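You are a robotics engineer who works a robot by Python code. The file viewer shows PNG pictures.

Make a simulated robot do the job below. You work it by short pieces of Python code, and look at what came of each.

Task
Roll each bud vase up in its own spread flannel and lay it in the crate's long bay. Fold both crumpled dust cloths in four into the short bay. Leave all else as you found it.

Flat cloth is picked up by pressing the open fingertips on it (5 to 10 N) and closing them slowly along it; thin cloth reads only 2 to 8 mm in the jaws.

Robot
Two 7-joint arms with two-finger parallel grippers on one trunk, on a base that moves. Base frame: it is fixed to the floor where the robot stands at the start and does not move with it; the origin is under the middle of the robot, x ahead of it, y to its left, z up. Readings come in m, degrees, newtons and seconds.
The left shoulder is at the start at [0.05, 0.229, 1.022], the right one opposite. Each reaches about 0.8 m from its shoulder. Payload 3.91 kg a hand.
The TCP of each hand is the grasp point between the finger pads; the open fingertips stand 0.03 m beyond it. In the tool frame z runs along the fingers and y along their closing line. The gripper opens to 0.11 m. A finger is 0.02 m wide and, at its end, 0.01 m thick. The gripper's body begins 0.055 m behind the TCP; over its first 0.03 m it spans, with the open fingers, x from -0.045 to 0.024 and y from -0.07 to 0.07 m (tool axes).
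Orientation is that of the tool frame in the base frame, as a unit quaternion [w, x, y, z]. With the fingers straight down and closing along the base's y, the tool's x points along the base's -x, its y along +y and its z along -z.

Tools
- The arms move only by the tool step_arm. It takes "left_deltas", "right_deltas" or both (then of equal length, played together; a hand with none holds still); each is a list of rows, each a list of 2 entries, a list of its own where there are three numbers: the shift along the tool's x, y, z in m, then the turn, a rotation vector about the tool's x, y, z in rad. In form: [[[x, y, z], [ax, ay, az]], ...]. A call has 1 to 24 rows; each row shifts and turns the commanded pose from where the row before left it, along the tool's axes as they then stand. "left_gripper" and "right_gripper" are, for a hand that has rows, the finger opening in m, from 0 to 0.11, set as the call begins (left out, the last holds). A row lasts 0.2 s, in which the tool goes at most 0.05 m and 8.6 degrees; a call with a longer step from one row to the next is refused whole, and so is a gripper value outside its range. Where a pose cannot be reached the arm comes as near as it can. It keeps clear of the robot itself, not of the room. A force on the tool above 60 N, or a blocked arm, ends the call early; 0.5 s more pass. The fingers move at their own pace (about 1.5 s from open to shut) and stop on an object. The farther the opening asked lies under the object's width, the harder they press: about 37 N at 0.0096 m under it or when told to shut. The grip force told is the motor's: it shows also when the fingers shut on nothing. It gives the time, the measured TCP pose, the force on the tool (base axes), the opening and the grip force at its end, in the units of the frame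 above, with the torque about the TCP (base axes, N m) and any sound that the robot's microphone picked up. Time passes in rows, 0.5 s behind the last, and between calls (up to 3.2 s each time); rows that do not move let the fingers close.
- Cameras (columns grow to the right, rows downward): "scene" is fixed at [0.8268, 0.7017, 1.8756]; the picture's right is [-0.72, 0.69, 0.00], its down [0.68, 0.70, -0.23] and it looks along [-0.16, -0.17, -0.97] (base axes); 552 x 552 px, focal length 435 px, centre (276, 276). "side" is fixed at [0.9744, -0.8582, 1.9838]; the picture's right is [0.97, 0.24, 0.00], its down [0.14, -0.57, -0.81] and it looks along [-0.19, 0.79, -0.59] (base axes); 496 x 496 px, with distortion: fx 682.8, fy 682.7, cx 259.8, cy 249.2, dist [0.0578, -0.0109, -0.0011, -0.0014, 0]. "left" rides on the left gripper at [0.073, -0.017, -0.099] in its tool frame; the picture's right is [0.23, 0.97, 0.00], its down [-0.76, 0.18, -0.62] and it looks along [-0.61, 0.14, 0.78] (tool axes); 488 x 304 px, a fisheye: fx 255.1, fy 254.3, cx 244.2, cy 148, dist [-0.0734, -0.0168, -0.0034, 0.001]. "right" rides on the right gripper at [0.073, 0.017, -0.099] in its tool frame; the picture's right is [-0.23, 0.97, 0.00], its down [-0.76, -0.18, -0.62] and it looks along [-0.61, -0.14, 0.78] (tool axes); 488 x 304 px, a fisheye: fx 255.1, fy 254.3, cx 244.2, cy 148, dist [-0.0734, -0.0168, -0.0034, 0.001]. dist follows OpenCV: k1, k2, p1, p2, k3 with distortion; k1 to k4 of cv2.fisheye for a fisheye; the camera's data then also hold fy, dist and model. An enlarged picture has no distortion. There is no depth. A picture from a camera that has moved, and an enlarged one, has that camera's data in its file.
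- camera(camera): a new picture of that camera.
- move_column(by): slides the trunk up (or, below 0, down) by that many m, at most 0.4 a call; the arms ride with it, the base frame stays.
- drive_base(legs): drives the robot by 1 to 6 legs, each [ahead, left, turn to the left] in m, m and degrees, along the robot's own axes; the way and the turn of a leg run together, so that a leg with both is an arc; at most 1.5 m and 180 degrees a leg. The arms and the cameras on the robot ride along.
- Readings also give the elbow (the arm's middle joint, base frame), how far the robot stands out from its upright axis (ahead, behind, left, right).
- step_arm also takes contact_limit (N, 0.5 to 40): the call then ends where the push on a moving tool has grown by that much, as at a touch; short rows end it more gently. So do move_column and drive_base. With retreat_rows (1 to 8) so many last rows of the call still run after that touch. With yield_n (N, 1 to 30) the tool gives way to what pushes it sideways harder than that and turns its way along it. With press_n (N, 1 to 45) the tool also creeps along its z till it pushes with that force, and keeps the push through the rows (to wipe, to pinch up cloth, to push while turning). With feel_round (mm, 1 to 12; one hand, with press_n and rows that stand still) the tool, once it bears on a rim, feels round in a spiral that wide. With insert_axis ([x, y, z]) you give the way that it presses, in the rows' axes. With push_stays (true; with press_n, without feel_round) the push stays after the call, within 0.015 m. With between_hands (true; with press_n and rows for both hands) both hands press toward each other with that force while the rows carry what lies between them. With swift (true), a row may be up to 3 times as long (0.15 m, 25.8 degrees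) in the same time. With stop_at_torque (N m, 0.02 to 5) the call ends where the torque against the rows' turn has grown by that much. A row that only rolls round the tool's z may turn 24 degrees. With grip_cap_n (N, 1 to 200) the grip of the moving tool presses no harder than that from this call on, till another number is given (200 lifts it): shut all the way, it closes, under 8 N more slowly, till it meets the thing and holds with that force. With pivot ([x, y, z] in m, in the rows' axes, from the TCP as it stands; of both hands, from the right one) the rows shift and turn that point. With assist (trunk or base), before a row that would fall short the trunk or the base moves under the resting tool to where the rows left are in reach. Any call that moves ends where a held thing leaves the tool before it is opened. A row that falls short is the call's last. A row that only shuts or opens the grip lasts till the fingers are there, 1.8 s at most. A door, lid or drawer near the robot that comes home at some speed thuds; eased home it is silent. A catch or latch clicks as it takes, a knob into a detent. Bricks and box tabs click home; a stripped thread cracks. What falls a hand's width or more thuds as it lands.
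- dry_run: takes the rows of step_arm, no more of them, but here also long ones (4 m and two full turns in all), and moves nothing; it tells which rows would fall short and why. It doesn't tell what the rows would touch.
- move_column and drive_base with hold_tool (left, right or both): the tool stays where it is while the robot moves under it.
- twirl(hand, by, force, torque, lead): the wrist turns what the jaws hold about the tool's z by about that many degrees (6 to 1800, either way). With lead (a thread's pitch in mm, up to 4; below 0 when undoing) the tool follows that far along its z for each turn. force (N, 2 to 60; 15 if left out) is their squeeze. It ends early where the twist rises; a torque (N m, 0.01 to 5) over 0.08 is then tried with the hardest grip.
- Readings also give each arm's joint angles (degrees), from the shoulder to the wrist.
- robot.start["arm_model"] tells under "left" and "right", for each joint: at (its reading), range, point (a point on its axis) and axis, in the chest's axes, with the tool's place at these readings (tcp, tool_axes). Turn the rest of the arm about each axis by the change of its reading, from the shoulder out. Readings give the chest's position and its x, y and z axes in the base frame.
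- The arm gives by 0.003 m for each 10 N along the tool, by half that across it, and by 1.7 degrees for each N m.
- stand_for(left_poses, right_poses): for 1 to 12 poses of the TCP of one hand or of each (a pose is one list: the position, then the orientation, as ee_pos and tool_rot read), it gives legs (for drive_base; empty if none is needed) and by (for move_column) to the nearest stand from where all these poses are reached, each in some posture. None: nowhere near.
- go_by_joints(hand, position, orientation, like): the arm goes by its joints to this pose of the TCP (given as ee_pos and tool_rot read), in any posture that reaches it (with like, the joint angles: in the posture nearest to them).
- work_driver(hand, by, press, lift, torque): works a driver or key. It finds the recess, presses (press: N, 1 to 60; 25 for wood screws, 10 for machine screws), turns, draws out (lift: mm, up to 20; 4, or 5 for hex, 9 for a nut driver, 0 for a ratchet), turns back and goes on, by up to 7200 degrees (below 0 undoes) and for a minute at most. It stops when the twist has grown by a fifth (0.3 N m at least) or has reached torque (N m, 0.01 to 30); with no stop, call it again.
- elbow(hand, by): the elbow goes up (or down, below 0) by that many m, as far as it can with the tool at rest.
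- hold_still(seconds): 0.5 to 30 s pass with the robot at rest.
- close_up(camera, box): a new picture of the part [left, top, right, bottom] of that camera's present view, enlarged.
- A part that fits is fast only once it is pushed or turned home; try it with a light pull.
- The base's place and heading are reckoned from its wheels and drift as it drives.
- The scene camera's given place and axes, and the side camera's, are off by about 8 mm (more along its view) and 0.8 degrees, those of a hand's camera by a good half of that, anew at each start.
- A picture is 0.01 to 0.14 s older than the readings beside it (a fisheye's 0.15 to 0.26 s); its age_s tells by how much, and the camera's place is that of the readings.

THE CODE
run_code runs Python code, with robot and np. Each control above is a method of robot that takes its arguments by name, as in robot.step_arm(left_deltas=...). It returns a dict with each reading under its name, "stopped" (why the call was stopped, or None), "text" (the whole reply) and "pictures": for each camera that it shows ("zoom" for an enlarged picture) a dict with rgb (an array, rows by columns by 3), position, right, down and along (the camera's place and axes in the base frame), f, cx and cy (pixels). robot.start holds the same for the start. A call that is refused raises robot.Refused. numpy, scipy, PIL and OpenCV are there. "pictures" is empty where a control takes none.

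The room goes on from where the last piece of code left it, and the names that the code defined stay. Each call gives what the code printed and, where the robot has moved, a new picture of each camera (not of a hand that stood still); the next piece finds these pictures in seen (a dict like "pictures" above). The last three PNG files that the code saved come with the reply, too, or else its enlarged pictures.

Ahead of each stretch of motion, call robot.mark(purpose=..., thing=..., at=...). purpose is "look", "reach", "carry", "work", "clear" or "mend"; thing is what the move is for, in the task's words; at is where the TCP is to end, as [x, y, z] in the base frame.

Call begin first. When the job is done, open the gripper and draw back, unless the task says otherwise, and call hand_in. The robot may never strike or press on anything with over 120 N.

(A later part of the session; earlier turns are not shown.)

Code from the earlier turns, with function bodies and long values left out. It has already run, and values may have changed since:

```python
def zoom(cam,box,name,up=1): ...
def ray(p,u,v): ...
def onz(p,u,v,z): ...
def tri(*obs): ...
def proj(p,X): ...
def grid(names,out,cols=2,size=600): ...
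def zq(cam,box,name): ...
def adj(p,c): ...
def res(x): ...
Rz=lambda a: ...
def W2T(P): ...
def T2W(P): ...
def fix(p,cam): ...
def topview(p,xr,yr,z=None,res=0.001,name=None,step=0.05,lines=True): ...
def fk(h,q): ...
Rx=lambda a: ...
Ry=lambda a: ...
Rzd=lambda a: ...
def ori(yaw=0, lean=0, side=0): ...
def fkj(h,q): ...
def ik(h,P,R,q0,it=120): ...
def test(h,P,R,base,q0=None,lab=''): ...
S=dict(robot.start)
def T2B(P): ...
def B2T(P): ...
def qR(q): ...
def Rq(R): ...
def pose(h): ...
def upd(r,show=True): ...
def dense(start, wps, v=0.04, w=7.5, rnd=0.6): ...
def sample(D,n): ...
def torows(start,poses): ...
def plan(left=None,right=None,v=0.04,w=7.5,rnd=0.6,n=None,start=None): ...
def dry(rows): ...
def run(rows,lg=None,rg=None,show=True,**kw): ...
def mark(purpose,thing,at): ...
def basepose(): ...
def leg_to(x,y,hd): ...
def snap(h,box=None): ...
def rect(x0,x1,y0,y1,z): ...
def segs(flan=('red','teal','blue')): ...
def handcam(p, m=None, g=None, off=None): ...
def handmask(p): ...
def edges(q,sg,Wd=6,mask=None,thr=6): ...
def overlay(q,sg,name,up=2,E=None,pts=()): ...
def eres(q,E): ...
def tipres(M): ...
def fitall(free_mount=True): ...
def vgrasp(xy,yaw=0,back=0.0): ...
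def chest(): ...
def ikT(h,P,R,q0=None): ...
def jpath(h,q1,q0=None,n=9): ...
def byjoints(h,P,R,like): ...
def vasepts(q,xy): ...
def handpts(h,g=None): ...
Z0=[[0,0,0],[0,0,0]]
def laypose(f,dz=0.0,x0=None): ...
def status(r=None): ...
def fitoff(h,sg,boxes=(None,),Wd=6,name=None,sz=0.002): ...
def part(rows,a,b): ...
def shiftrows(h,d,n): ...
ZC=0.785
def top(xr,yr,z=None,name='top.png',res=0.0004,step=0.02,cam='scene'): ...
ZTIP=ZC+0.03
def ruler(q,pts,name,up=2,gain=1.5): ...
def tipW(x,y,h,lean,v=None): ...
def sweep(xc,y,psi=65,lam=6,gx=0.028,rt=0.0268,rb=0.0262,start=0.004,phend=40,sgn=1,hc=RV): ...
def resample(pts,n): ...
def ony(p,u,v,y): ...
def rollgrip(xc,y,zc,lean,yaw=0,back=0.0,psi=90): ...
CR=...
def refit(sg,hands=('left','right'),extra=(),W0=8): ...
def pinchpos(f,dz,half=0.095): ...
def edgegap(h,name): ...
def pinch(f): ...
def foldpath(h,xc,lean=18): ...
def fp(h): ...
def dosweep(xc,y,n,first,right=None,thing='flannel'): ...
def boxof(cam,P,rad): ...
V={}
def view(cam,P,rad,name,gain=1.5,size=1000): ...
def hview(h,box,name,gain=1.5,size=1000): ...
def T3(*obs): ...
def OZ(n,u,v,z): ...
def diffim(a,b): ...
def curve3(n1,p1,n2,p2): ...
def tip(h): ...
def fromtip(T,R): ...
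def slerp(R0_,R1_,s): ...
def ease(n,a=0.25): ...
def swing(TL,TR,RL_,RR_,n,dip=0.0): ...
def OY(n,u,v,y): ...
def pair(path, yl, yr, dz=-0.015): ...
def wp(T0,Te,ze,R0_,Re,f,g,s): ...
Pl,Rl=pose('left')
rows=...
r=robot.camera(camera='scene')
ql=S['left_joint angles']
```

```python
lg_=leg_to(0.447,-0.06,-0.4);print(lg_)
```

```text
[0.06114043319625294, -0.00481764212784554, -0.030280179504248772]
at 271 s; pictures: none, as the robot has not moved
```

```python
XB=1.045
mark('carry','folded purple dust cloth',fromtip([XB,0.13,0.805],ori(0,0,12))[0])
run(plan(left=[fromtip([0.885,-0.015,0.978],ori(0))],v=0.02),show=False)
r=upd(robot.drive_base(legs=[leg_to(0.447,-0.06,-0.4)]))
print(basepose())
rows=plan(left=[fromtip([1.02,-0.055,0.972],ori(0)),fromtip([XB,-0.062,0.935],ori(0))],v=0.018)
dry(rows)
```

```text
t=274.4 stopped=None
  l [ 0.9452 -0.0196  1.0075] z [-0. -0. -1.] x [-1. -0.  0.] gap 0.0029 grip 23 F [-2.  -1.3  0.8] q [ 95  18 -89  82  95 -94  64] elb [0.8  0.25 1.18]
  r [ 0.9602 -0.2399  0.9193] z [-0.  0. -1.] x [ 0.21 -0.98 -0.  ] gap 0.0310 grip 0 F [2.2 0.9 0. ] q [  94   36 -103   88   94  -79  -50] elb [ 0.76 -0.45  1.17]
(np.float64(0.44551627391251564), np.float64(-0.05926197636137711), np.float64(-0.4697198204957509))
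rows 10
every row is in reach
at 275 s; pictures: scene, right, left, side
```

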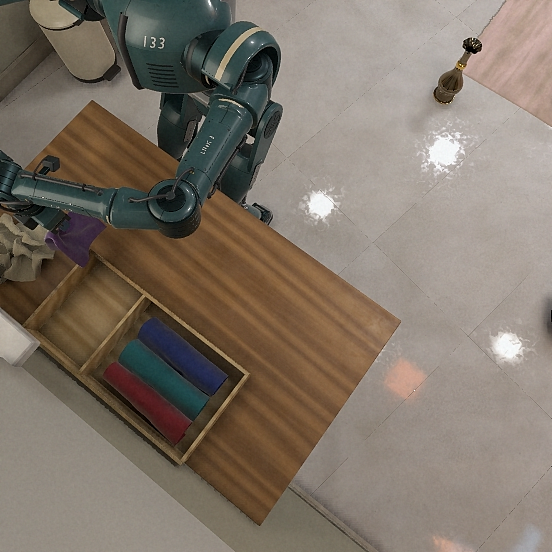

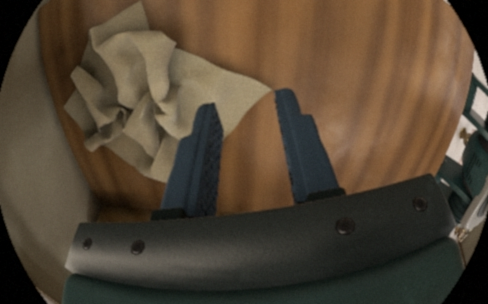

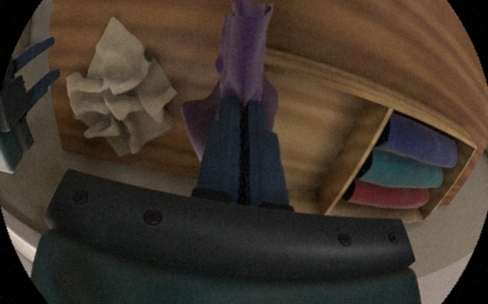

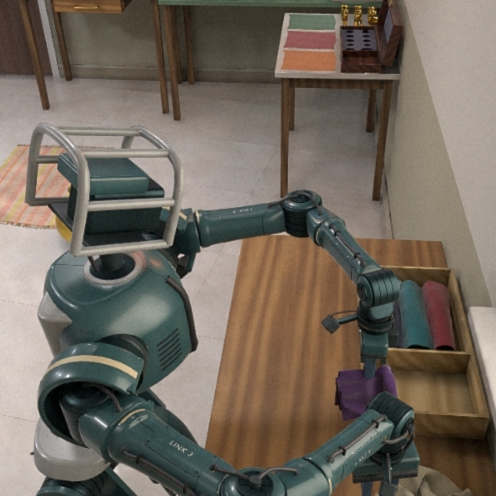

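```python
pf=handcam(snap('left'));pf['rgb']=np.clip(pf['rgb']*1.8,0,255).astype(np.uint8)
topview(pf,(0.92,1.22),(-0.06,0.30),0.85,0.0004,'a.png',0.02)
hview('right',[190,30,330,170],'rh')
d=fitoff('left',CR,name='ov.png')
```

```text
left edges [47] shift [-0.0056  0.0082  0.0016  0.0034  0.0002 -0.0065]
at 275 s; pictures: a.png, rh.png, ov.png
```

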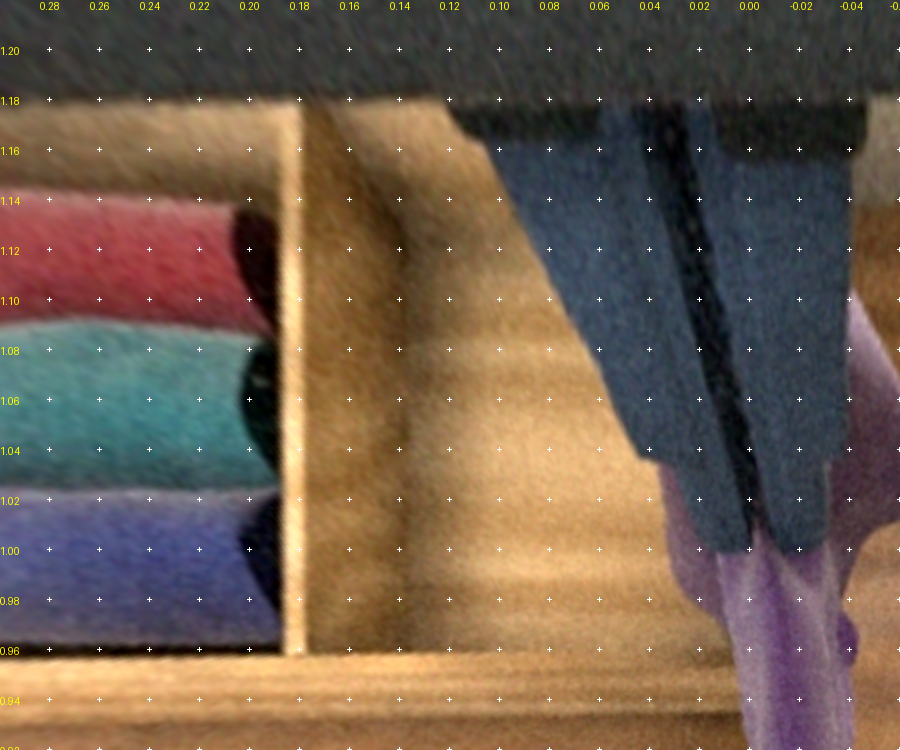

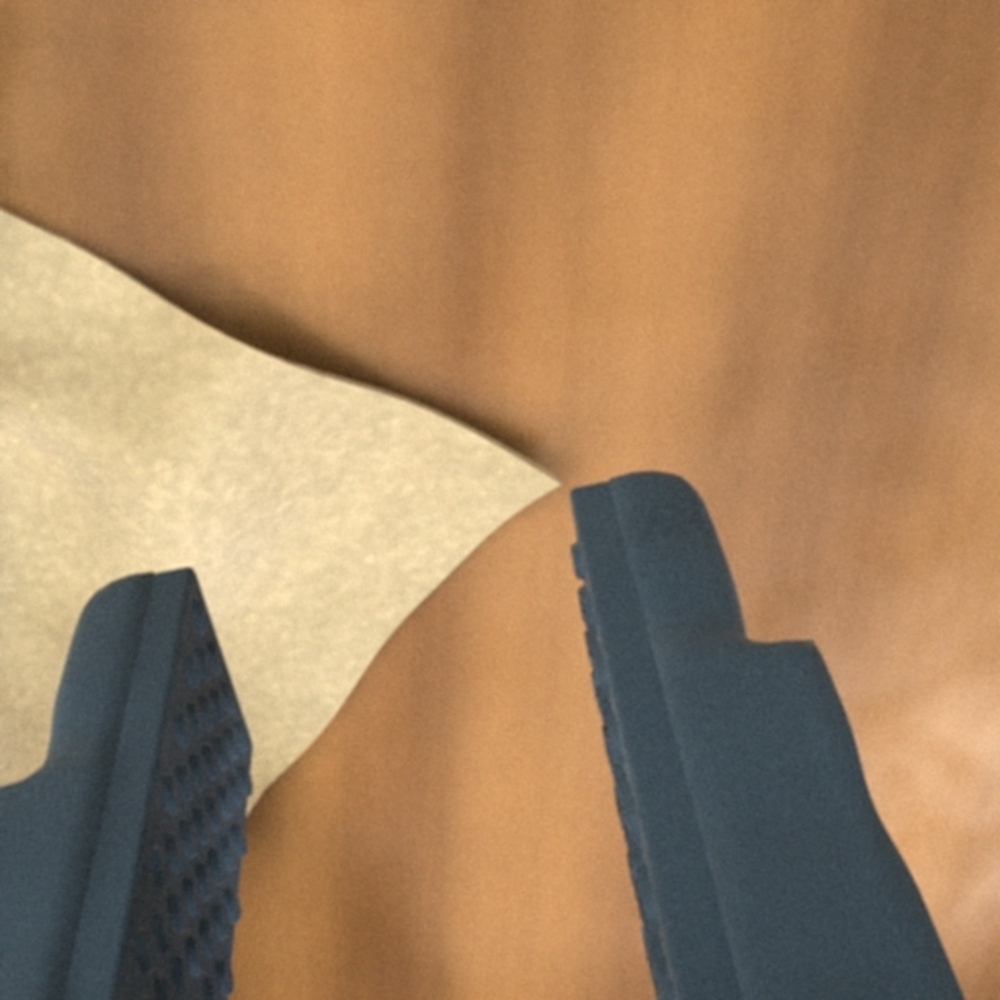

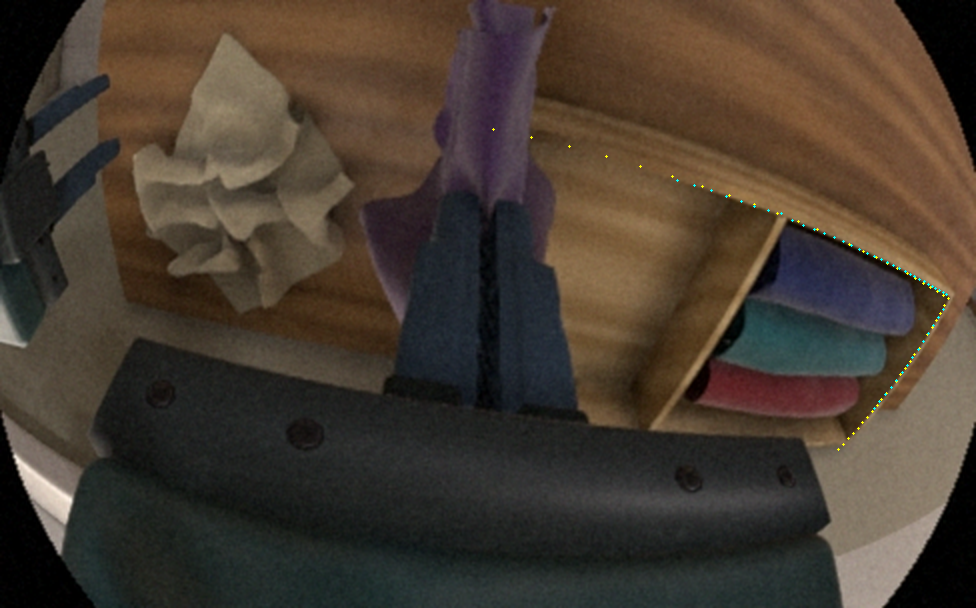

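```python
print(OZ('rh',561,485,ZC))
W_=[fromtip([1.015,-0.056,0.972],ori(0))+(0.02,),fromtip([XB,-0.064,0.926],ori(0))+(0.018,),fromtip([XB,-0.02,0.900],ori(0,0,3))+(0.012,),
    fromtip([XB,0.03,0.876],ori(0,0,7))+(0.012,),fromtip([XB,0.085,0.850],ori(0,0,10))+(0.010,),fromtip([XB,0.116,0.826],ori(0,0,12))+(0.008,)]
rows=plan(left=W_,v=0.012)
dry(rows)
run(rows)
view('scene',[XB,0.07,0.83],0.12,'sc');view('side',[XB,0.07,0.83],0.12,'sd');hview('left',[60,0,364,304],'lh')
```

```text
[ 0.9336 -0.2     0.785 ]
rows 30
every row is in reach
t=282.2 stopped=None
  l [1.0449 0.1225 0.8551] z [ 0.   -0.21 -0.98] x [-1. -0. -0.] gap 0.0026 grip 22 F [-2.1 -1.1  1.1] q [ 76  28 -83  56  90 -77  28] elb [0.78 0.29 1.08]
  r [ 0.9604 -0.2397  0.9194] z [-0.  0. -1.] x [ 0.21 -0.98 -0.  ] gap 0.0310 grip 0 F [2.  1.  0.3] q [  94   36 -103   88   94  -79  -50] elb [ 0.76 -0.45  1.17]
at 282 s; pictures: scene, left, side, sc.png, sd.png, lh.png
```

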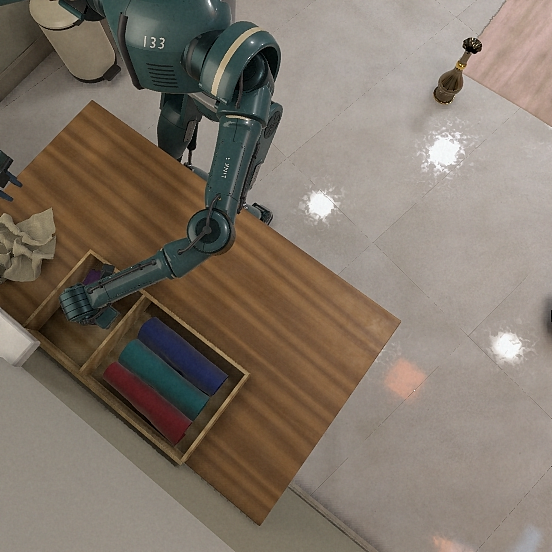

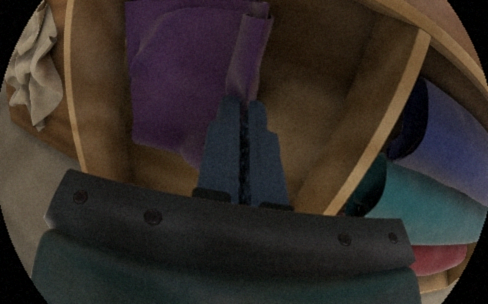

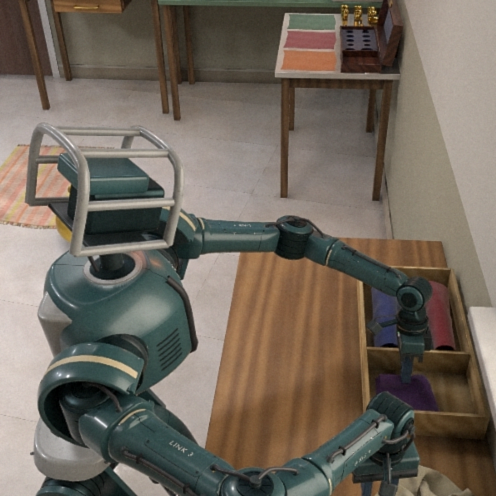

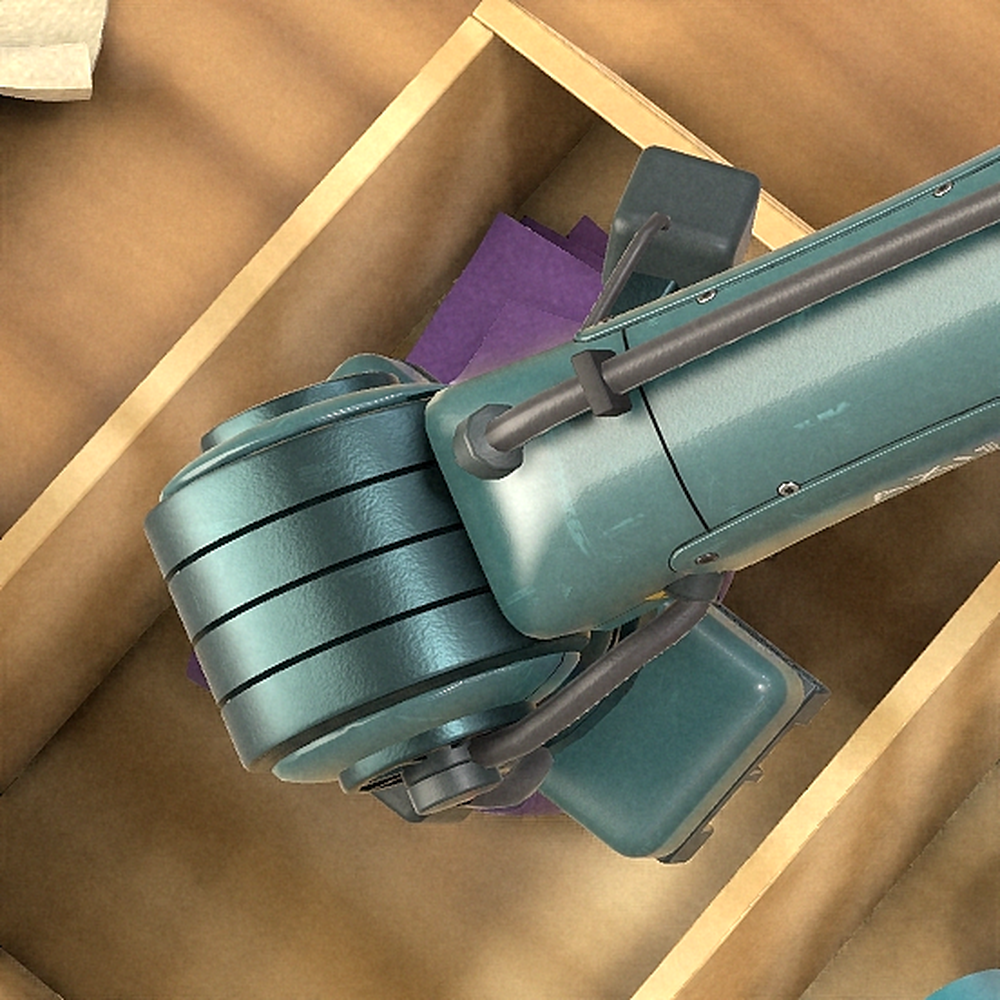

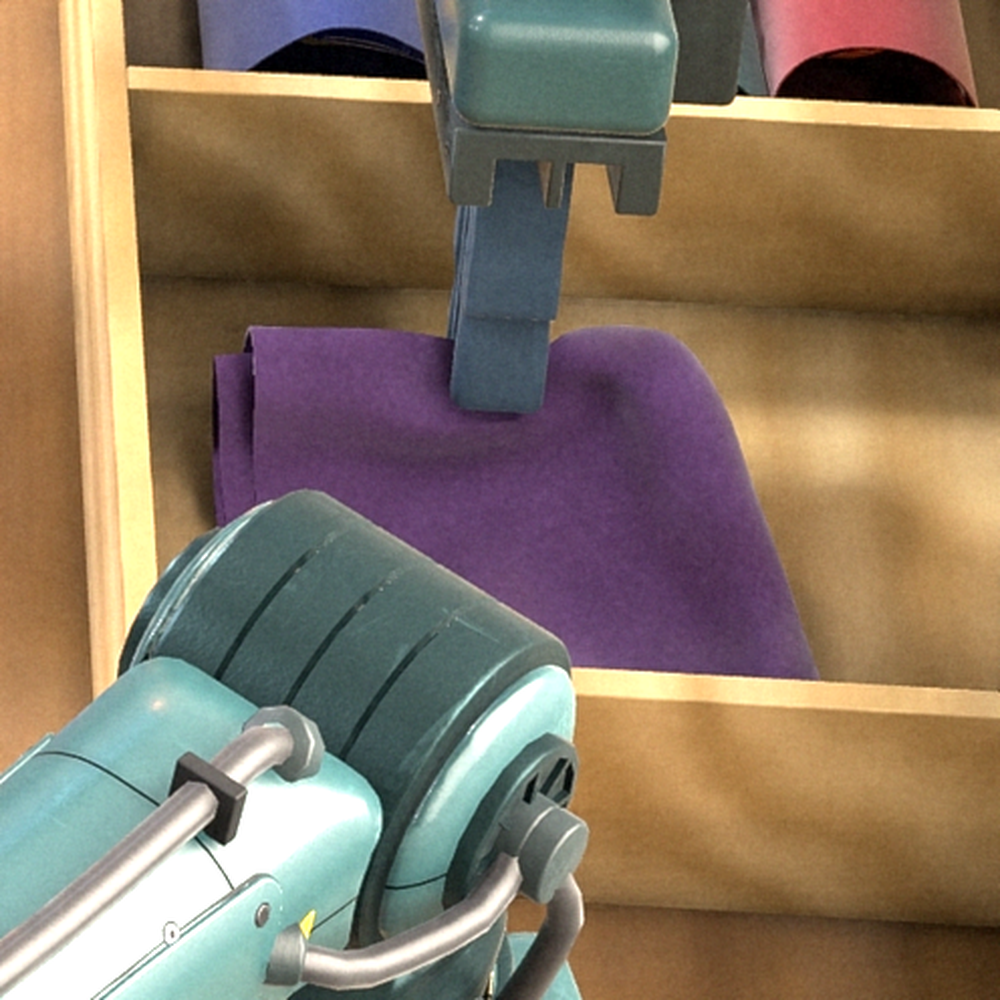

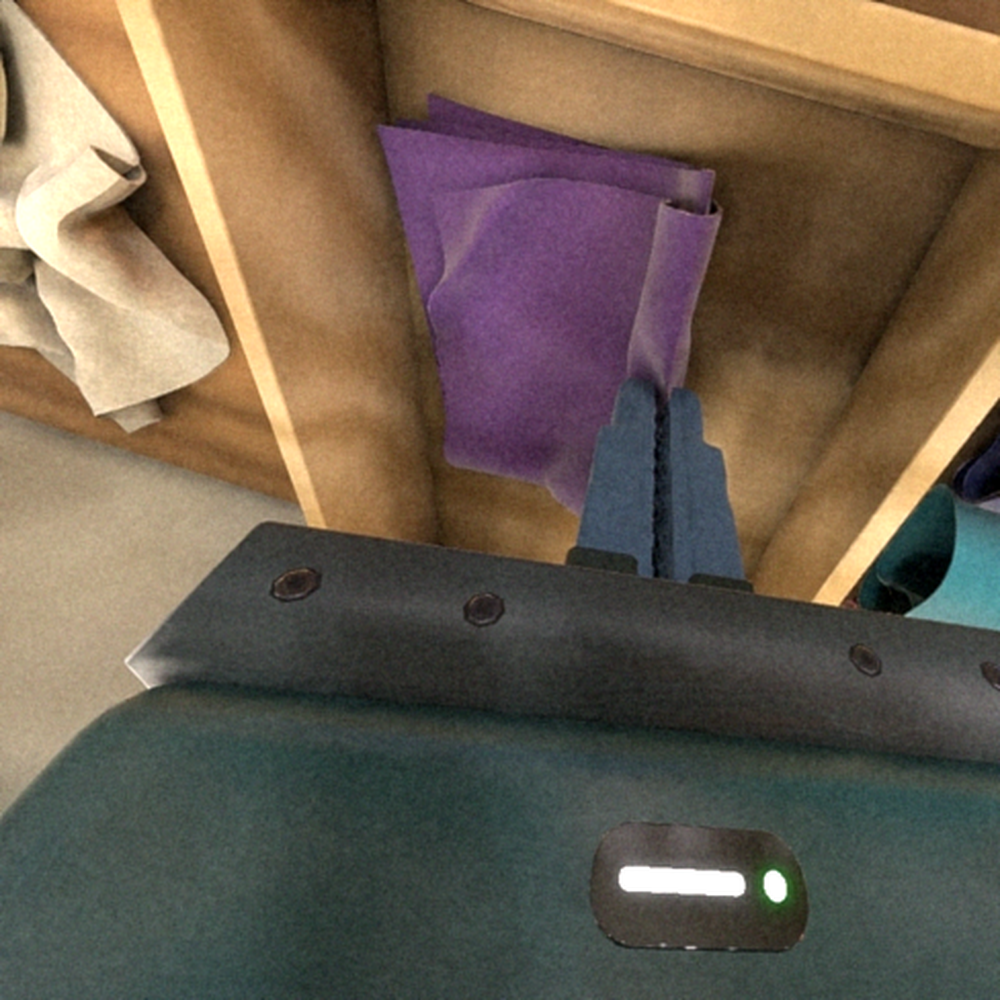

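```python
R12=ori(0,0,12)
mark('carry','folded purple dust cloth',fromtip([XB,0.133,0.801],R12)[0])
run(plan(left=[fromtip([XB,0.129,0.813],R12),fromtip([XB,0.133,0.801],R12)],v=0.007))
hview('left',[100,0,330,230],'lh0')
mark('clear','folded purple dust cloth',fromtip([XB-0.02,0.15,0.89],R12)[0])
P0=pose('left');rows={'left':[Z0]*2}
rows['left']+=plan(left=[fromtip([XB,0.138,0.815],ori(0,0,10))+(0.007,),fromtip([XB,0.144,0.835],ori(0,0,8))+(0.012,),fromtip([XB-0.015,0.15,0.89],ori(0,0,8))+(0.025,)],v=0.01)['left']
run(rows,lg=0.016)
view('side',[XB,0.07,0.83],0.12,'sd');hview('left',[100,0,330,230],'lh')
```

```text
t=284.1 stopped=None
  l [1.0455 0.1389 0.8317] z [ 0.   -0.2  -0.98] x [-1.    0.01 -0.  ] gap 0.0026 grip 22 F [-2.1 -1.   2.9] q [ 73  28 -83  54  89 -75  24] elb [0.77 0.29 1.07]
  r [ 0.9603 -0.2398  0.9194] z [-0.  0. -1.] x [ 0.21 -0.98 -0.  ] gap 0.0310 grip 0 F [2.  0.7 0.2] q [  94   36 -103   88   94  -79  -50] elb [ 0.76 -0.45  1.17]
t=286.8 stopped=None
  l [1.03   0.1545 0.9195] z [-0.   -0.14 -0.99] x [-1. -0.  0.] gap 0.0157 grip 0 F [-2.1 -1.   1.2] q [ 82  34 -83  66  90 -85  31] elb [0.77 0.33 1.11]
  r [ 0.9603 -0.2397  0.9194] z [-0.  0. -1.] x [ 0.21 -0.98 -0.  ] gap 0.0310 grip 0 F [ 1.8  0.6 -0.1] q [  94   36 -103   88   94  -80  -50] elb [ 0.76 -0.45  1.17]
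at 287 s; pictures: scene, left, side, lh0.png, sd.png, lh.png
```

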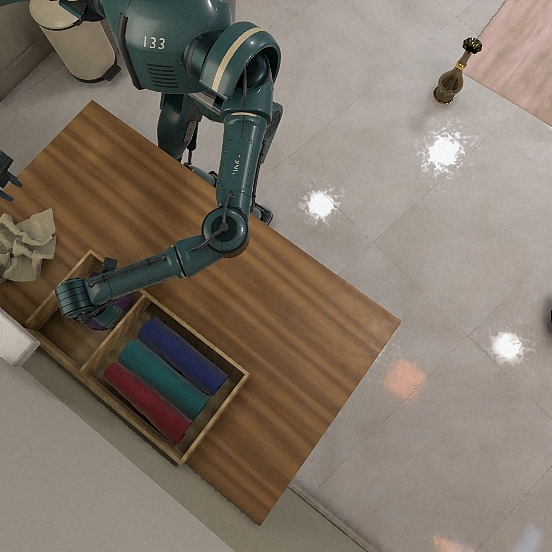

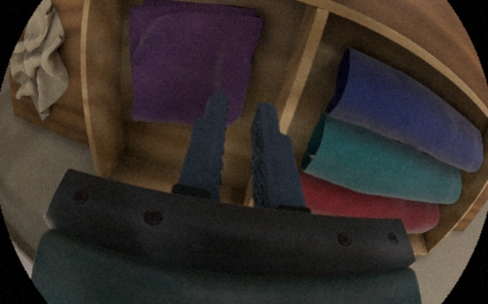

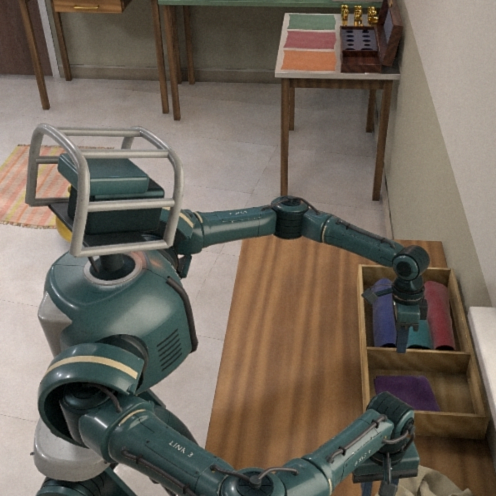

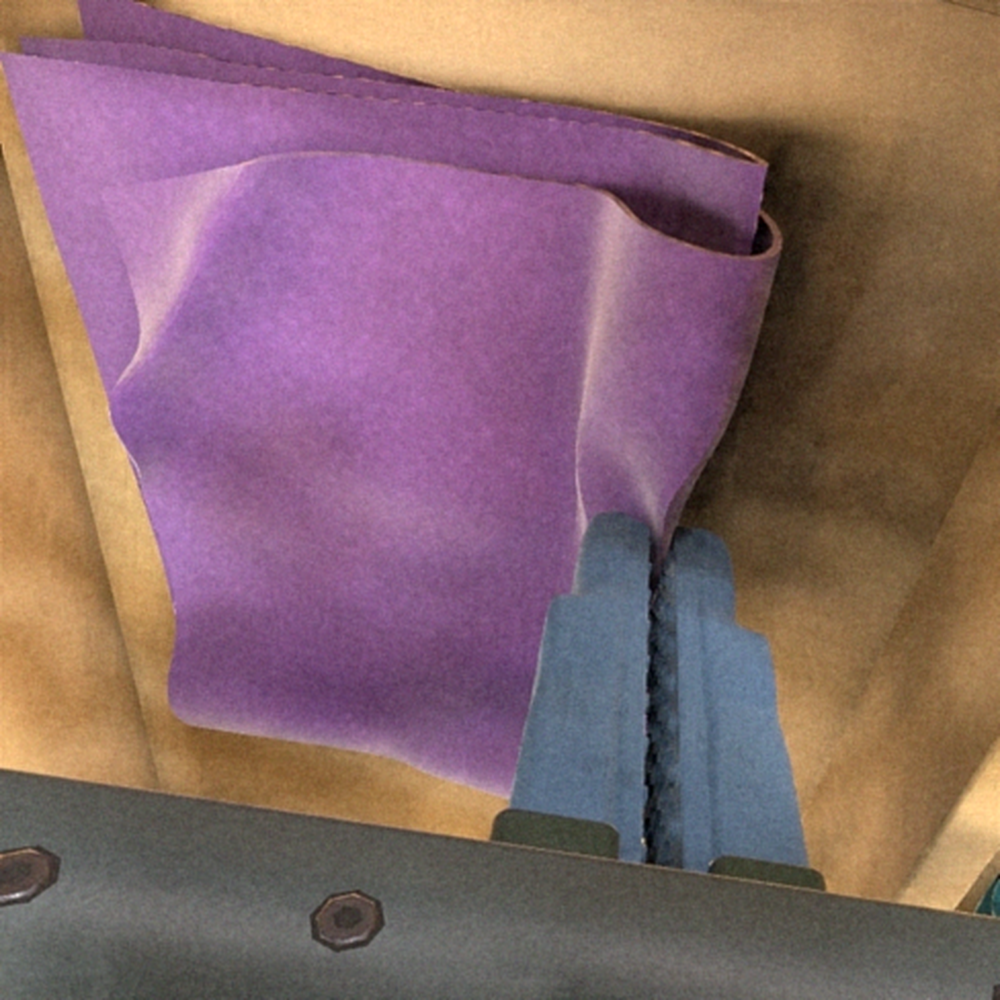

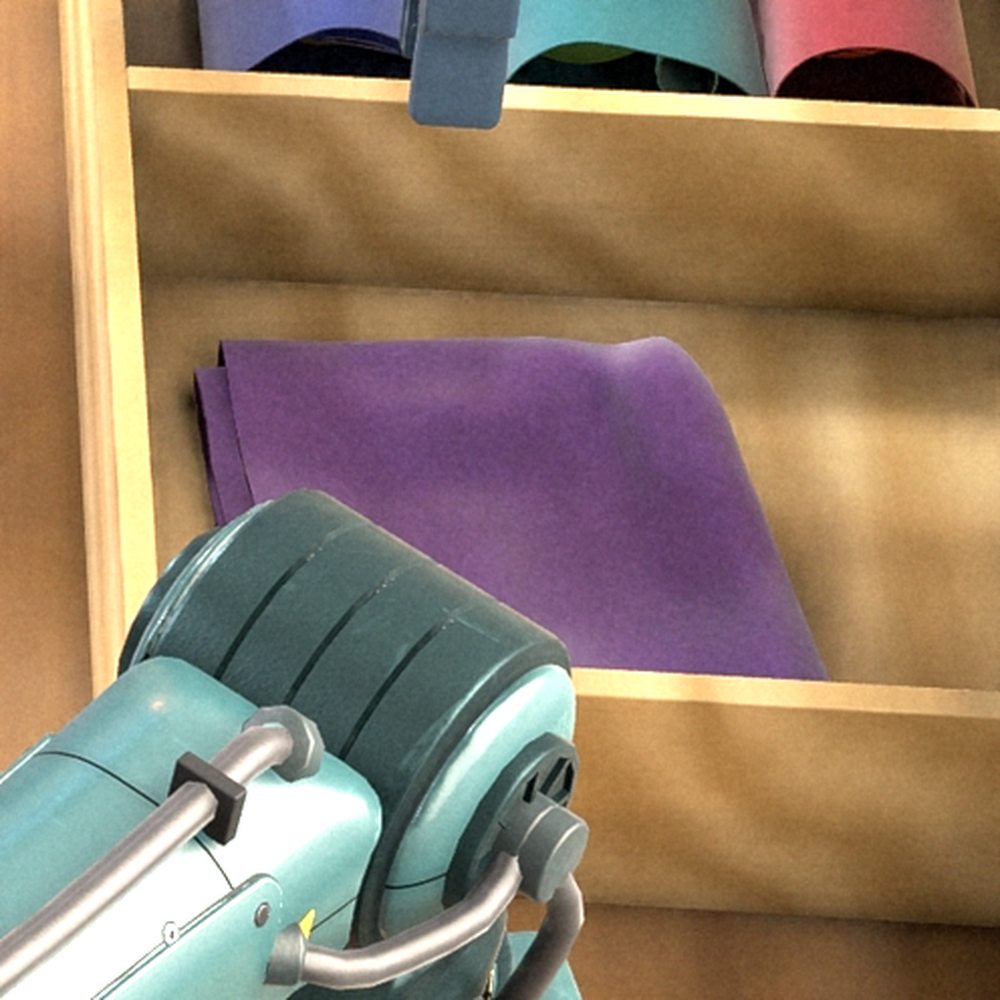

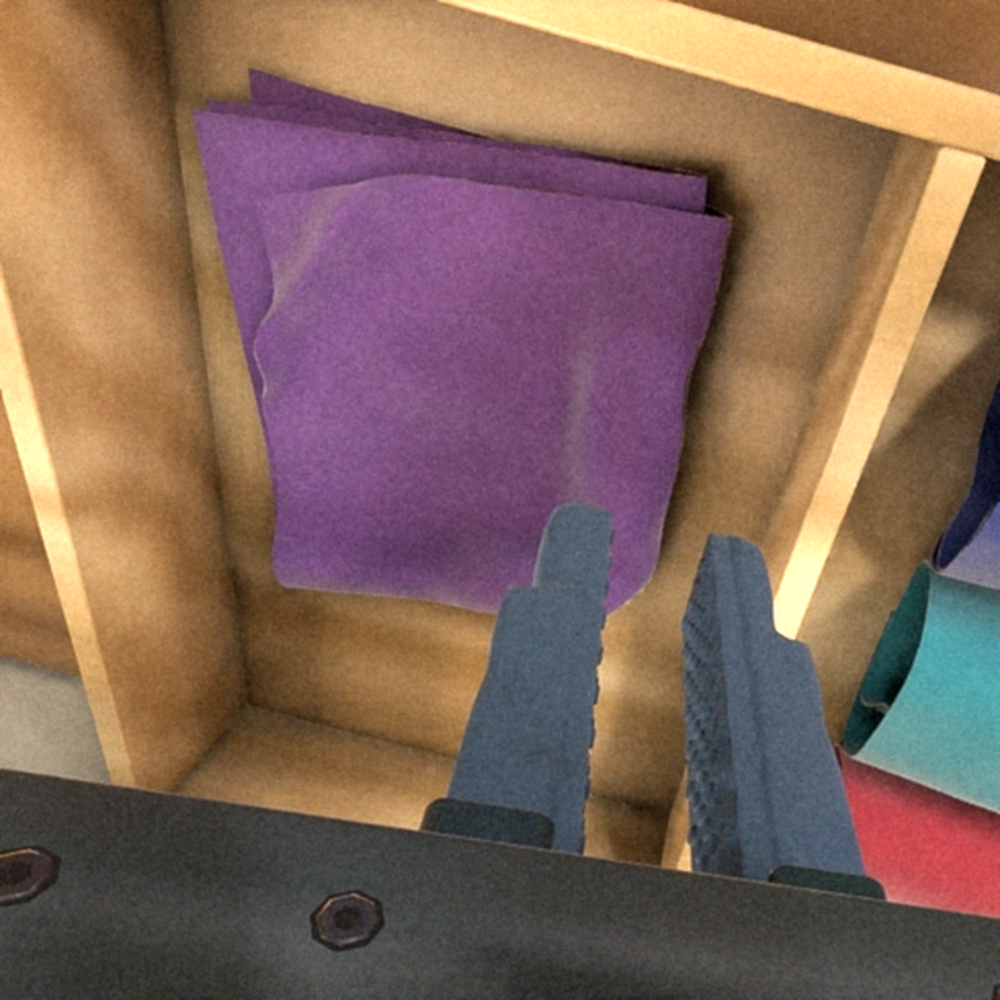

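```python
topview(V['lh'],(0.95,1.15),(-0.02,0.19),0.794,0.00022,'a.png',0.02)
hview('right',[50,0,290,240],'rh',gain=1.3)
pf=V['rh'];topview(pf,(0.90,1.20),(-0.36,-0.06),ZC,0.0003,'b.png',0.02)
```

```text
at 287 s; pictures: a.png, rh.png, b.png
```

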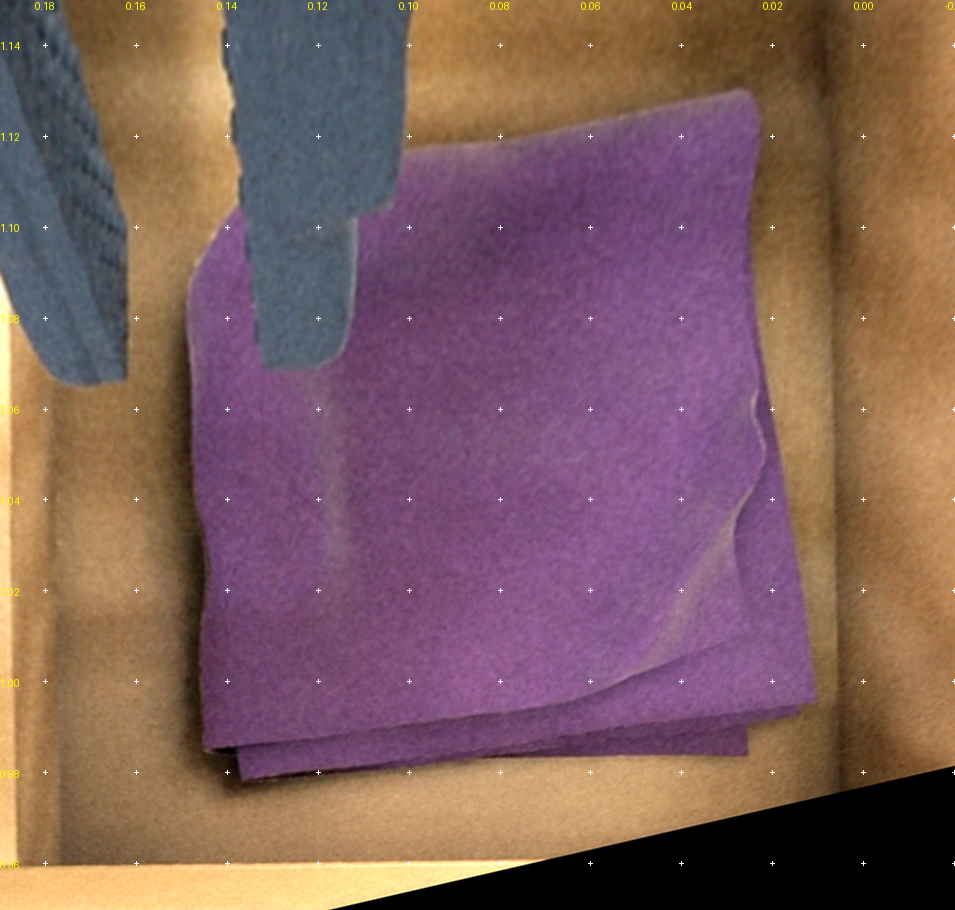

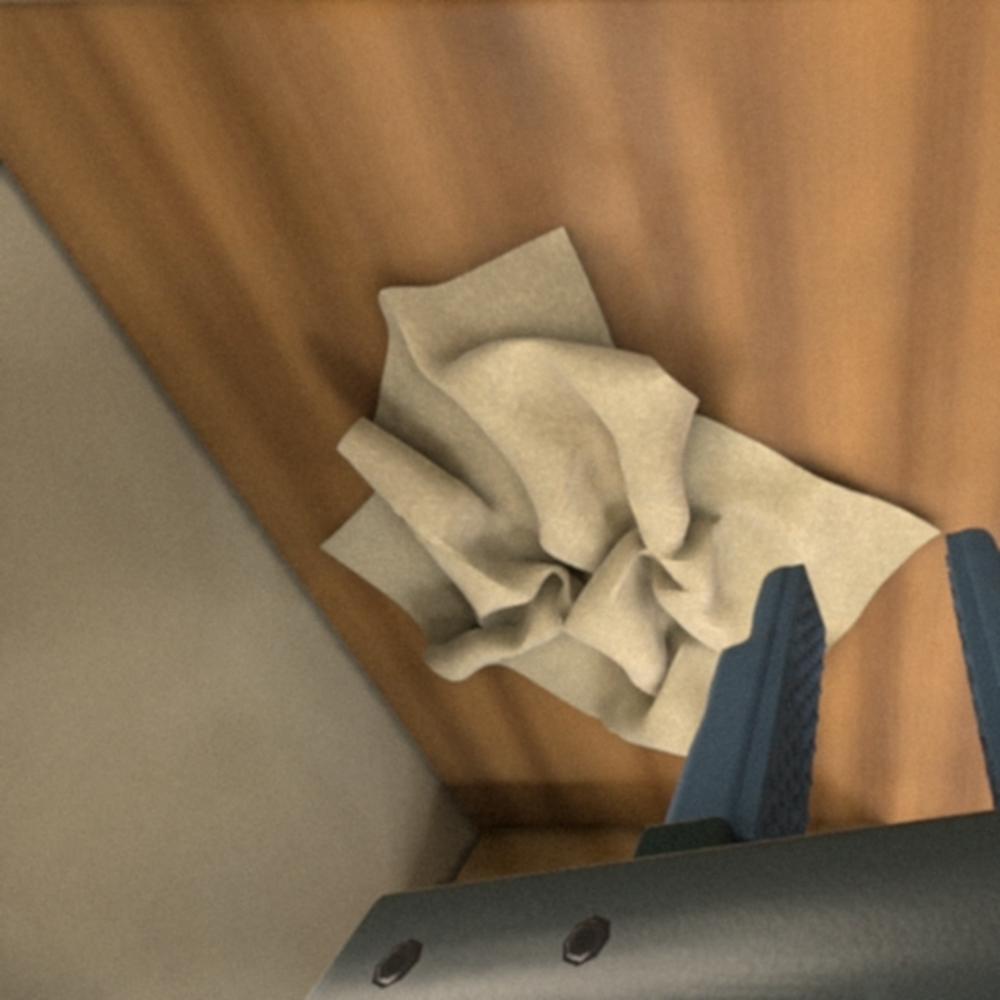

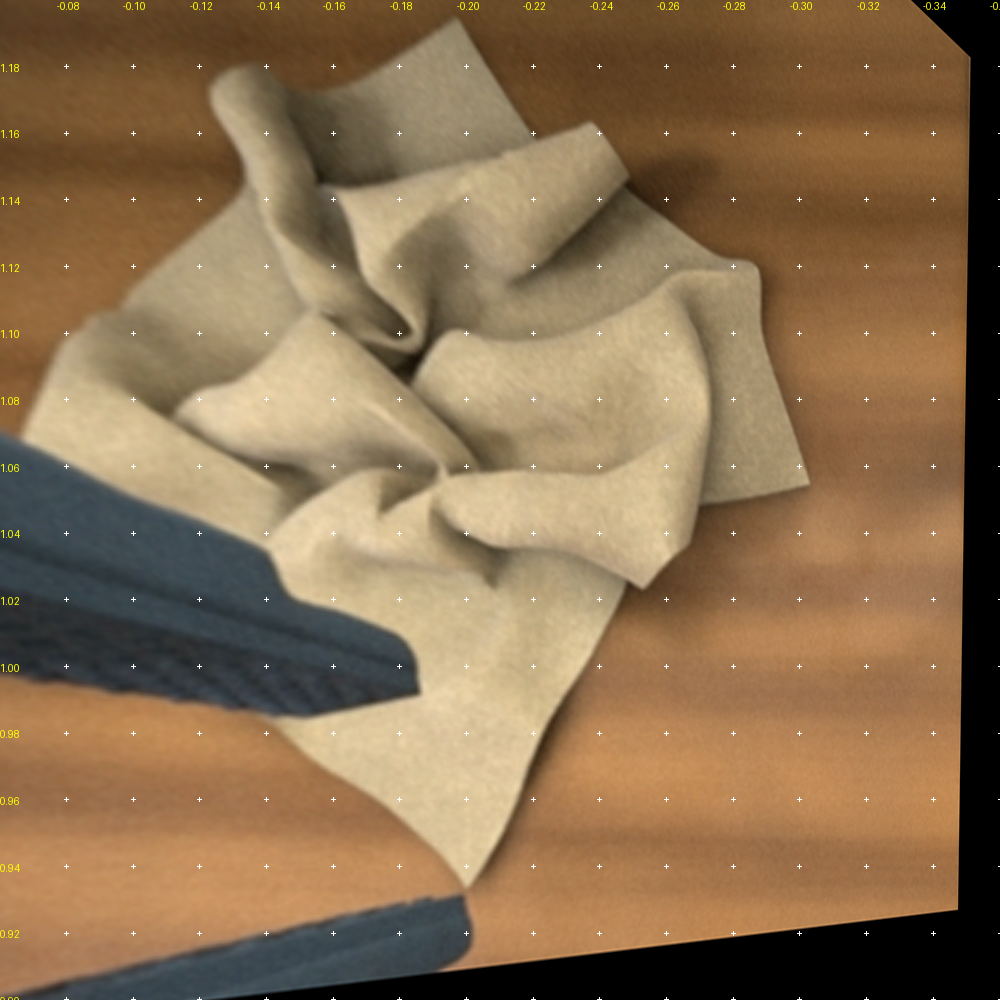

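```python
hview('right',[190,30,330,170],'rh');view('scene',[0.97,-0.19,0.79],0.05,'sc')
```

```text
at 287 s; pictures: rh.png, sc.png
```

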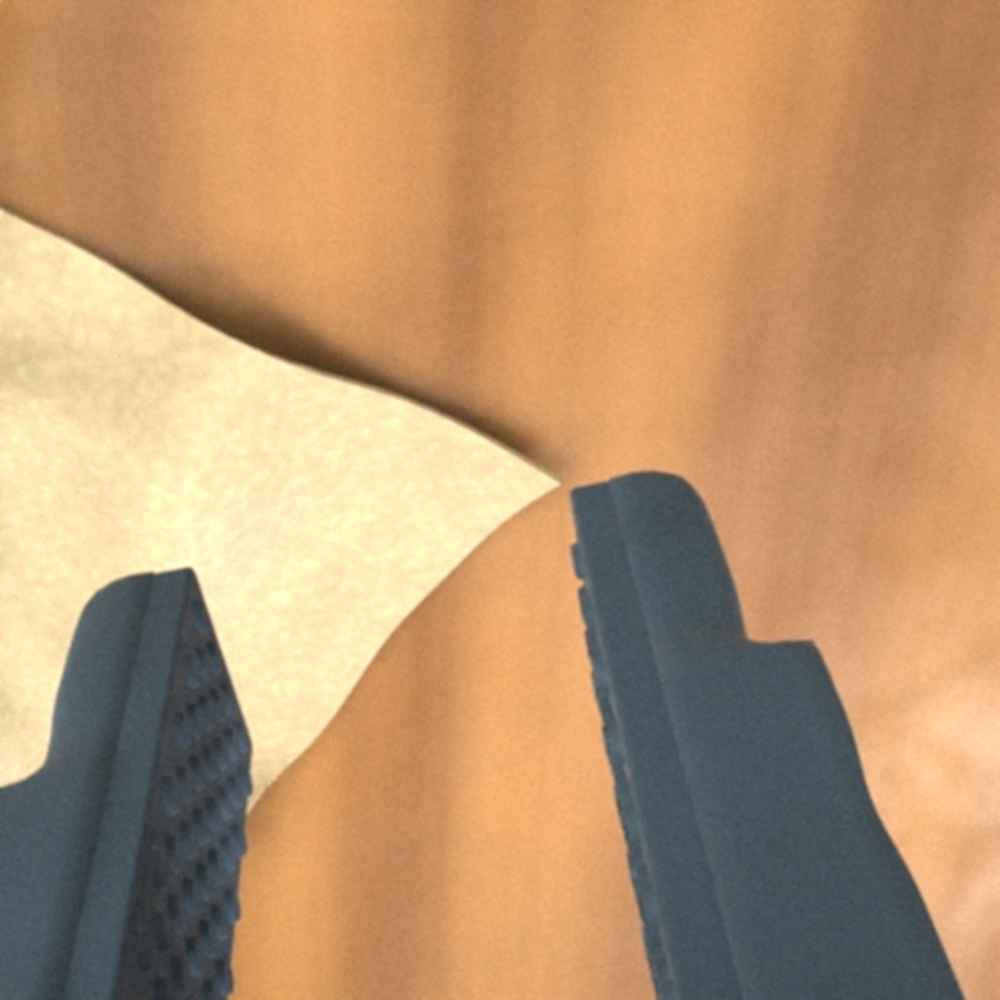

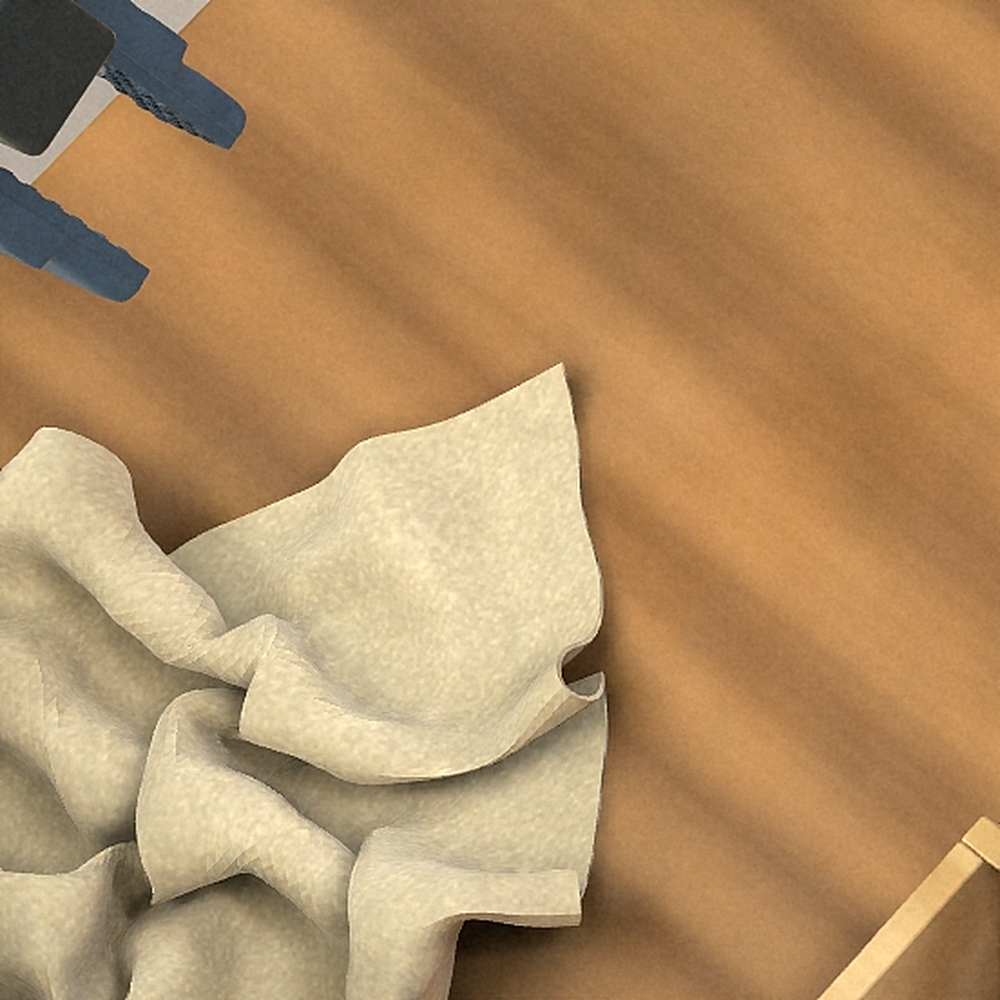

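```python
E=T3(('sc',562,363),('rh',561,485))
a1=curve3('sc',[(578,430),(583,520),(601,580)],'rh',[(561,485),(500,525),(440,585),(390,635),(330,725),(250,810)])
a2=curve3('sc',[(500,396),(430,425),(360,442)],'rh',[(561,485),(480,432),(390,390),(270,355),(130,275),(0,208)])
d1=a1[1,:2]-E[:2];d2=a2[1,:2]-E[:2];bd=d1/np.linalg.norm(d1)+d2/np.linalg.norm(d2);bd/=np.linalg.norm(bd);ang=np.degrees(np.arctan2(bd[1],bd[0]));print(ang)
c0=E[:2]+0.027*bd;RA=ori(90+ang)
rows=plan(right=[(np.r_[c0+[0,-0.004],0.86],RA),(np.r_[c0,ZTIP+0.008],RA,0.02)],
          left=[(np.array([0.97,0.17,0.955]),ori(45,0,35)),(np.array([0.872,0.13,0.96]),Rzd(10)@ori(90,0,76))],v=0.03,w=8)
dry(rows)
```

```text
[ 0.9332 -0.2025  0.7902] [0.001, 0.001]
[ 0.943 -0.192  0.783] [0.0001, 0.0001]
[ 0.96  -0.174  0.784] [0.0, 0.0]
[ 0.968 -0.159  0.784] [0.0, 0.0]
[ 0.948 -0.211  0.788] [0.0001, 0.0001]
[ 0.964 -0.219  0.789] [0.0001, 0.0001]
[ 0.978 -0.225  0.794] [0.0001, 0.0001]
10.187024444598684
rows 17
every row is in reach
at 287 s; pictures: scene, side
```

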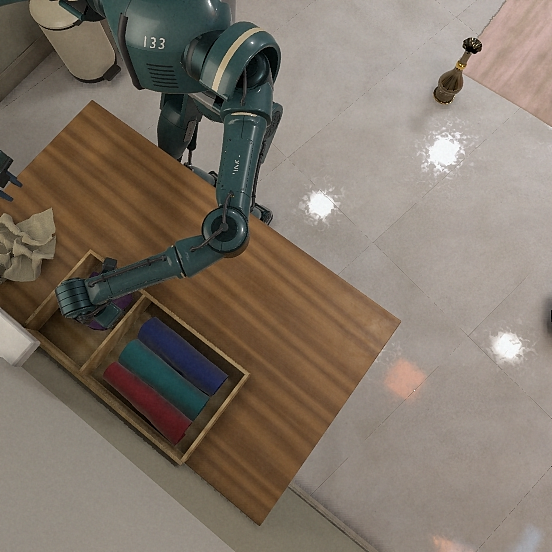

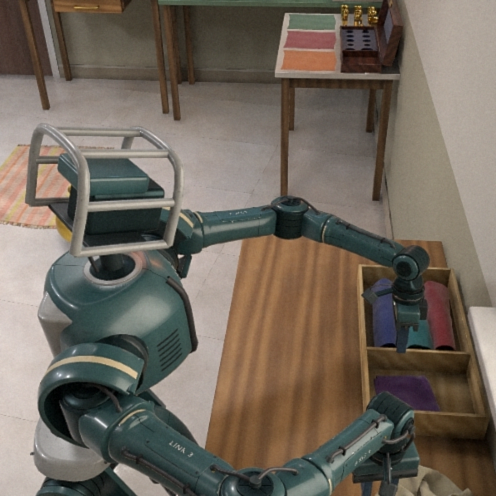

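```python
mark('reach','corner of the beige dust cloth',np.r_[c0,ZTIP])
run(rows,lg=0.04,rg=0.029)
p=hview('right',[170,40,330,200],'rh');topview(p,(0.91,1.01),(-0.25,-0.15),ZC,0.00012,'a.png',0.01)
top((0.93,1.23),(-0.03,0.22),0.795,'b.png',res=0.0003,step=0.02)
```

```text
t=290.7 stopped=None
  l [0.8728 0.1306 0.9594] z [ 0.17 -0.96 -0.24] x [ 0.04 -0.24  0.97] gap 0.0397 grip 0 F [-0.7  1.8 -0.5] q [ 44  72 -63 106 155 -46  86] elb [0.59 0.46 1.08]
  r [ 0.9604 -0.1974  0.823 ] z [ 0. -0. -1.] x [ 0.18 -0.98  0.  ] gap 0.0282 grip 0 F [1.9 0.6 0.1] q [  84   27 -107   81   88  -70  -45] elb [ 0.78 -0.41  1.12]
at 291 s; pictures: scene, right, left, side, rh.png, a.png, b.png
```

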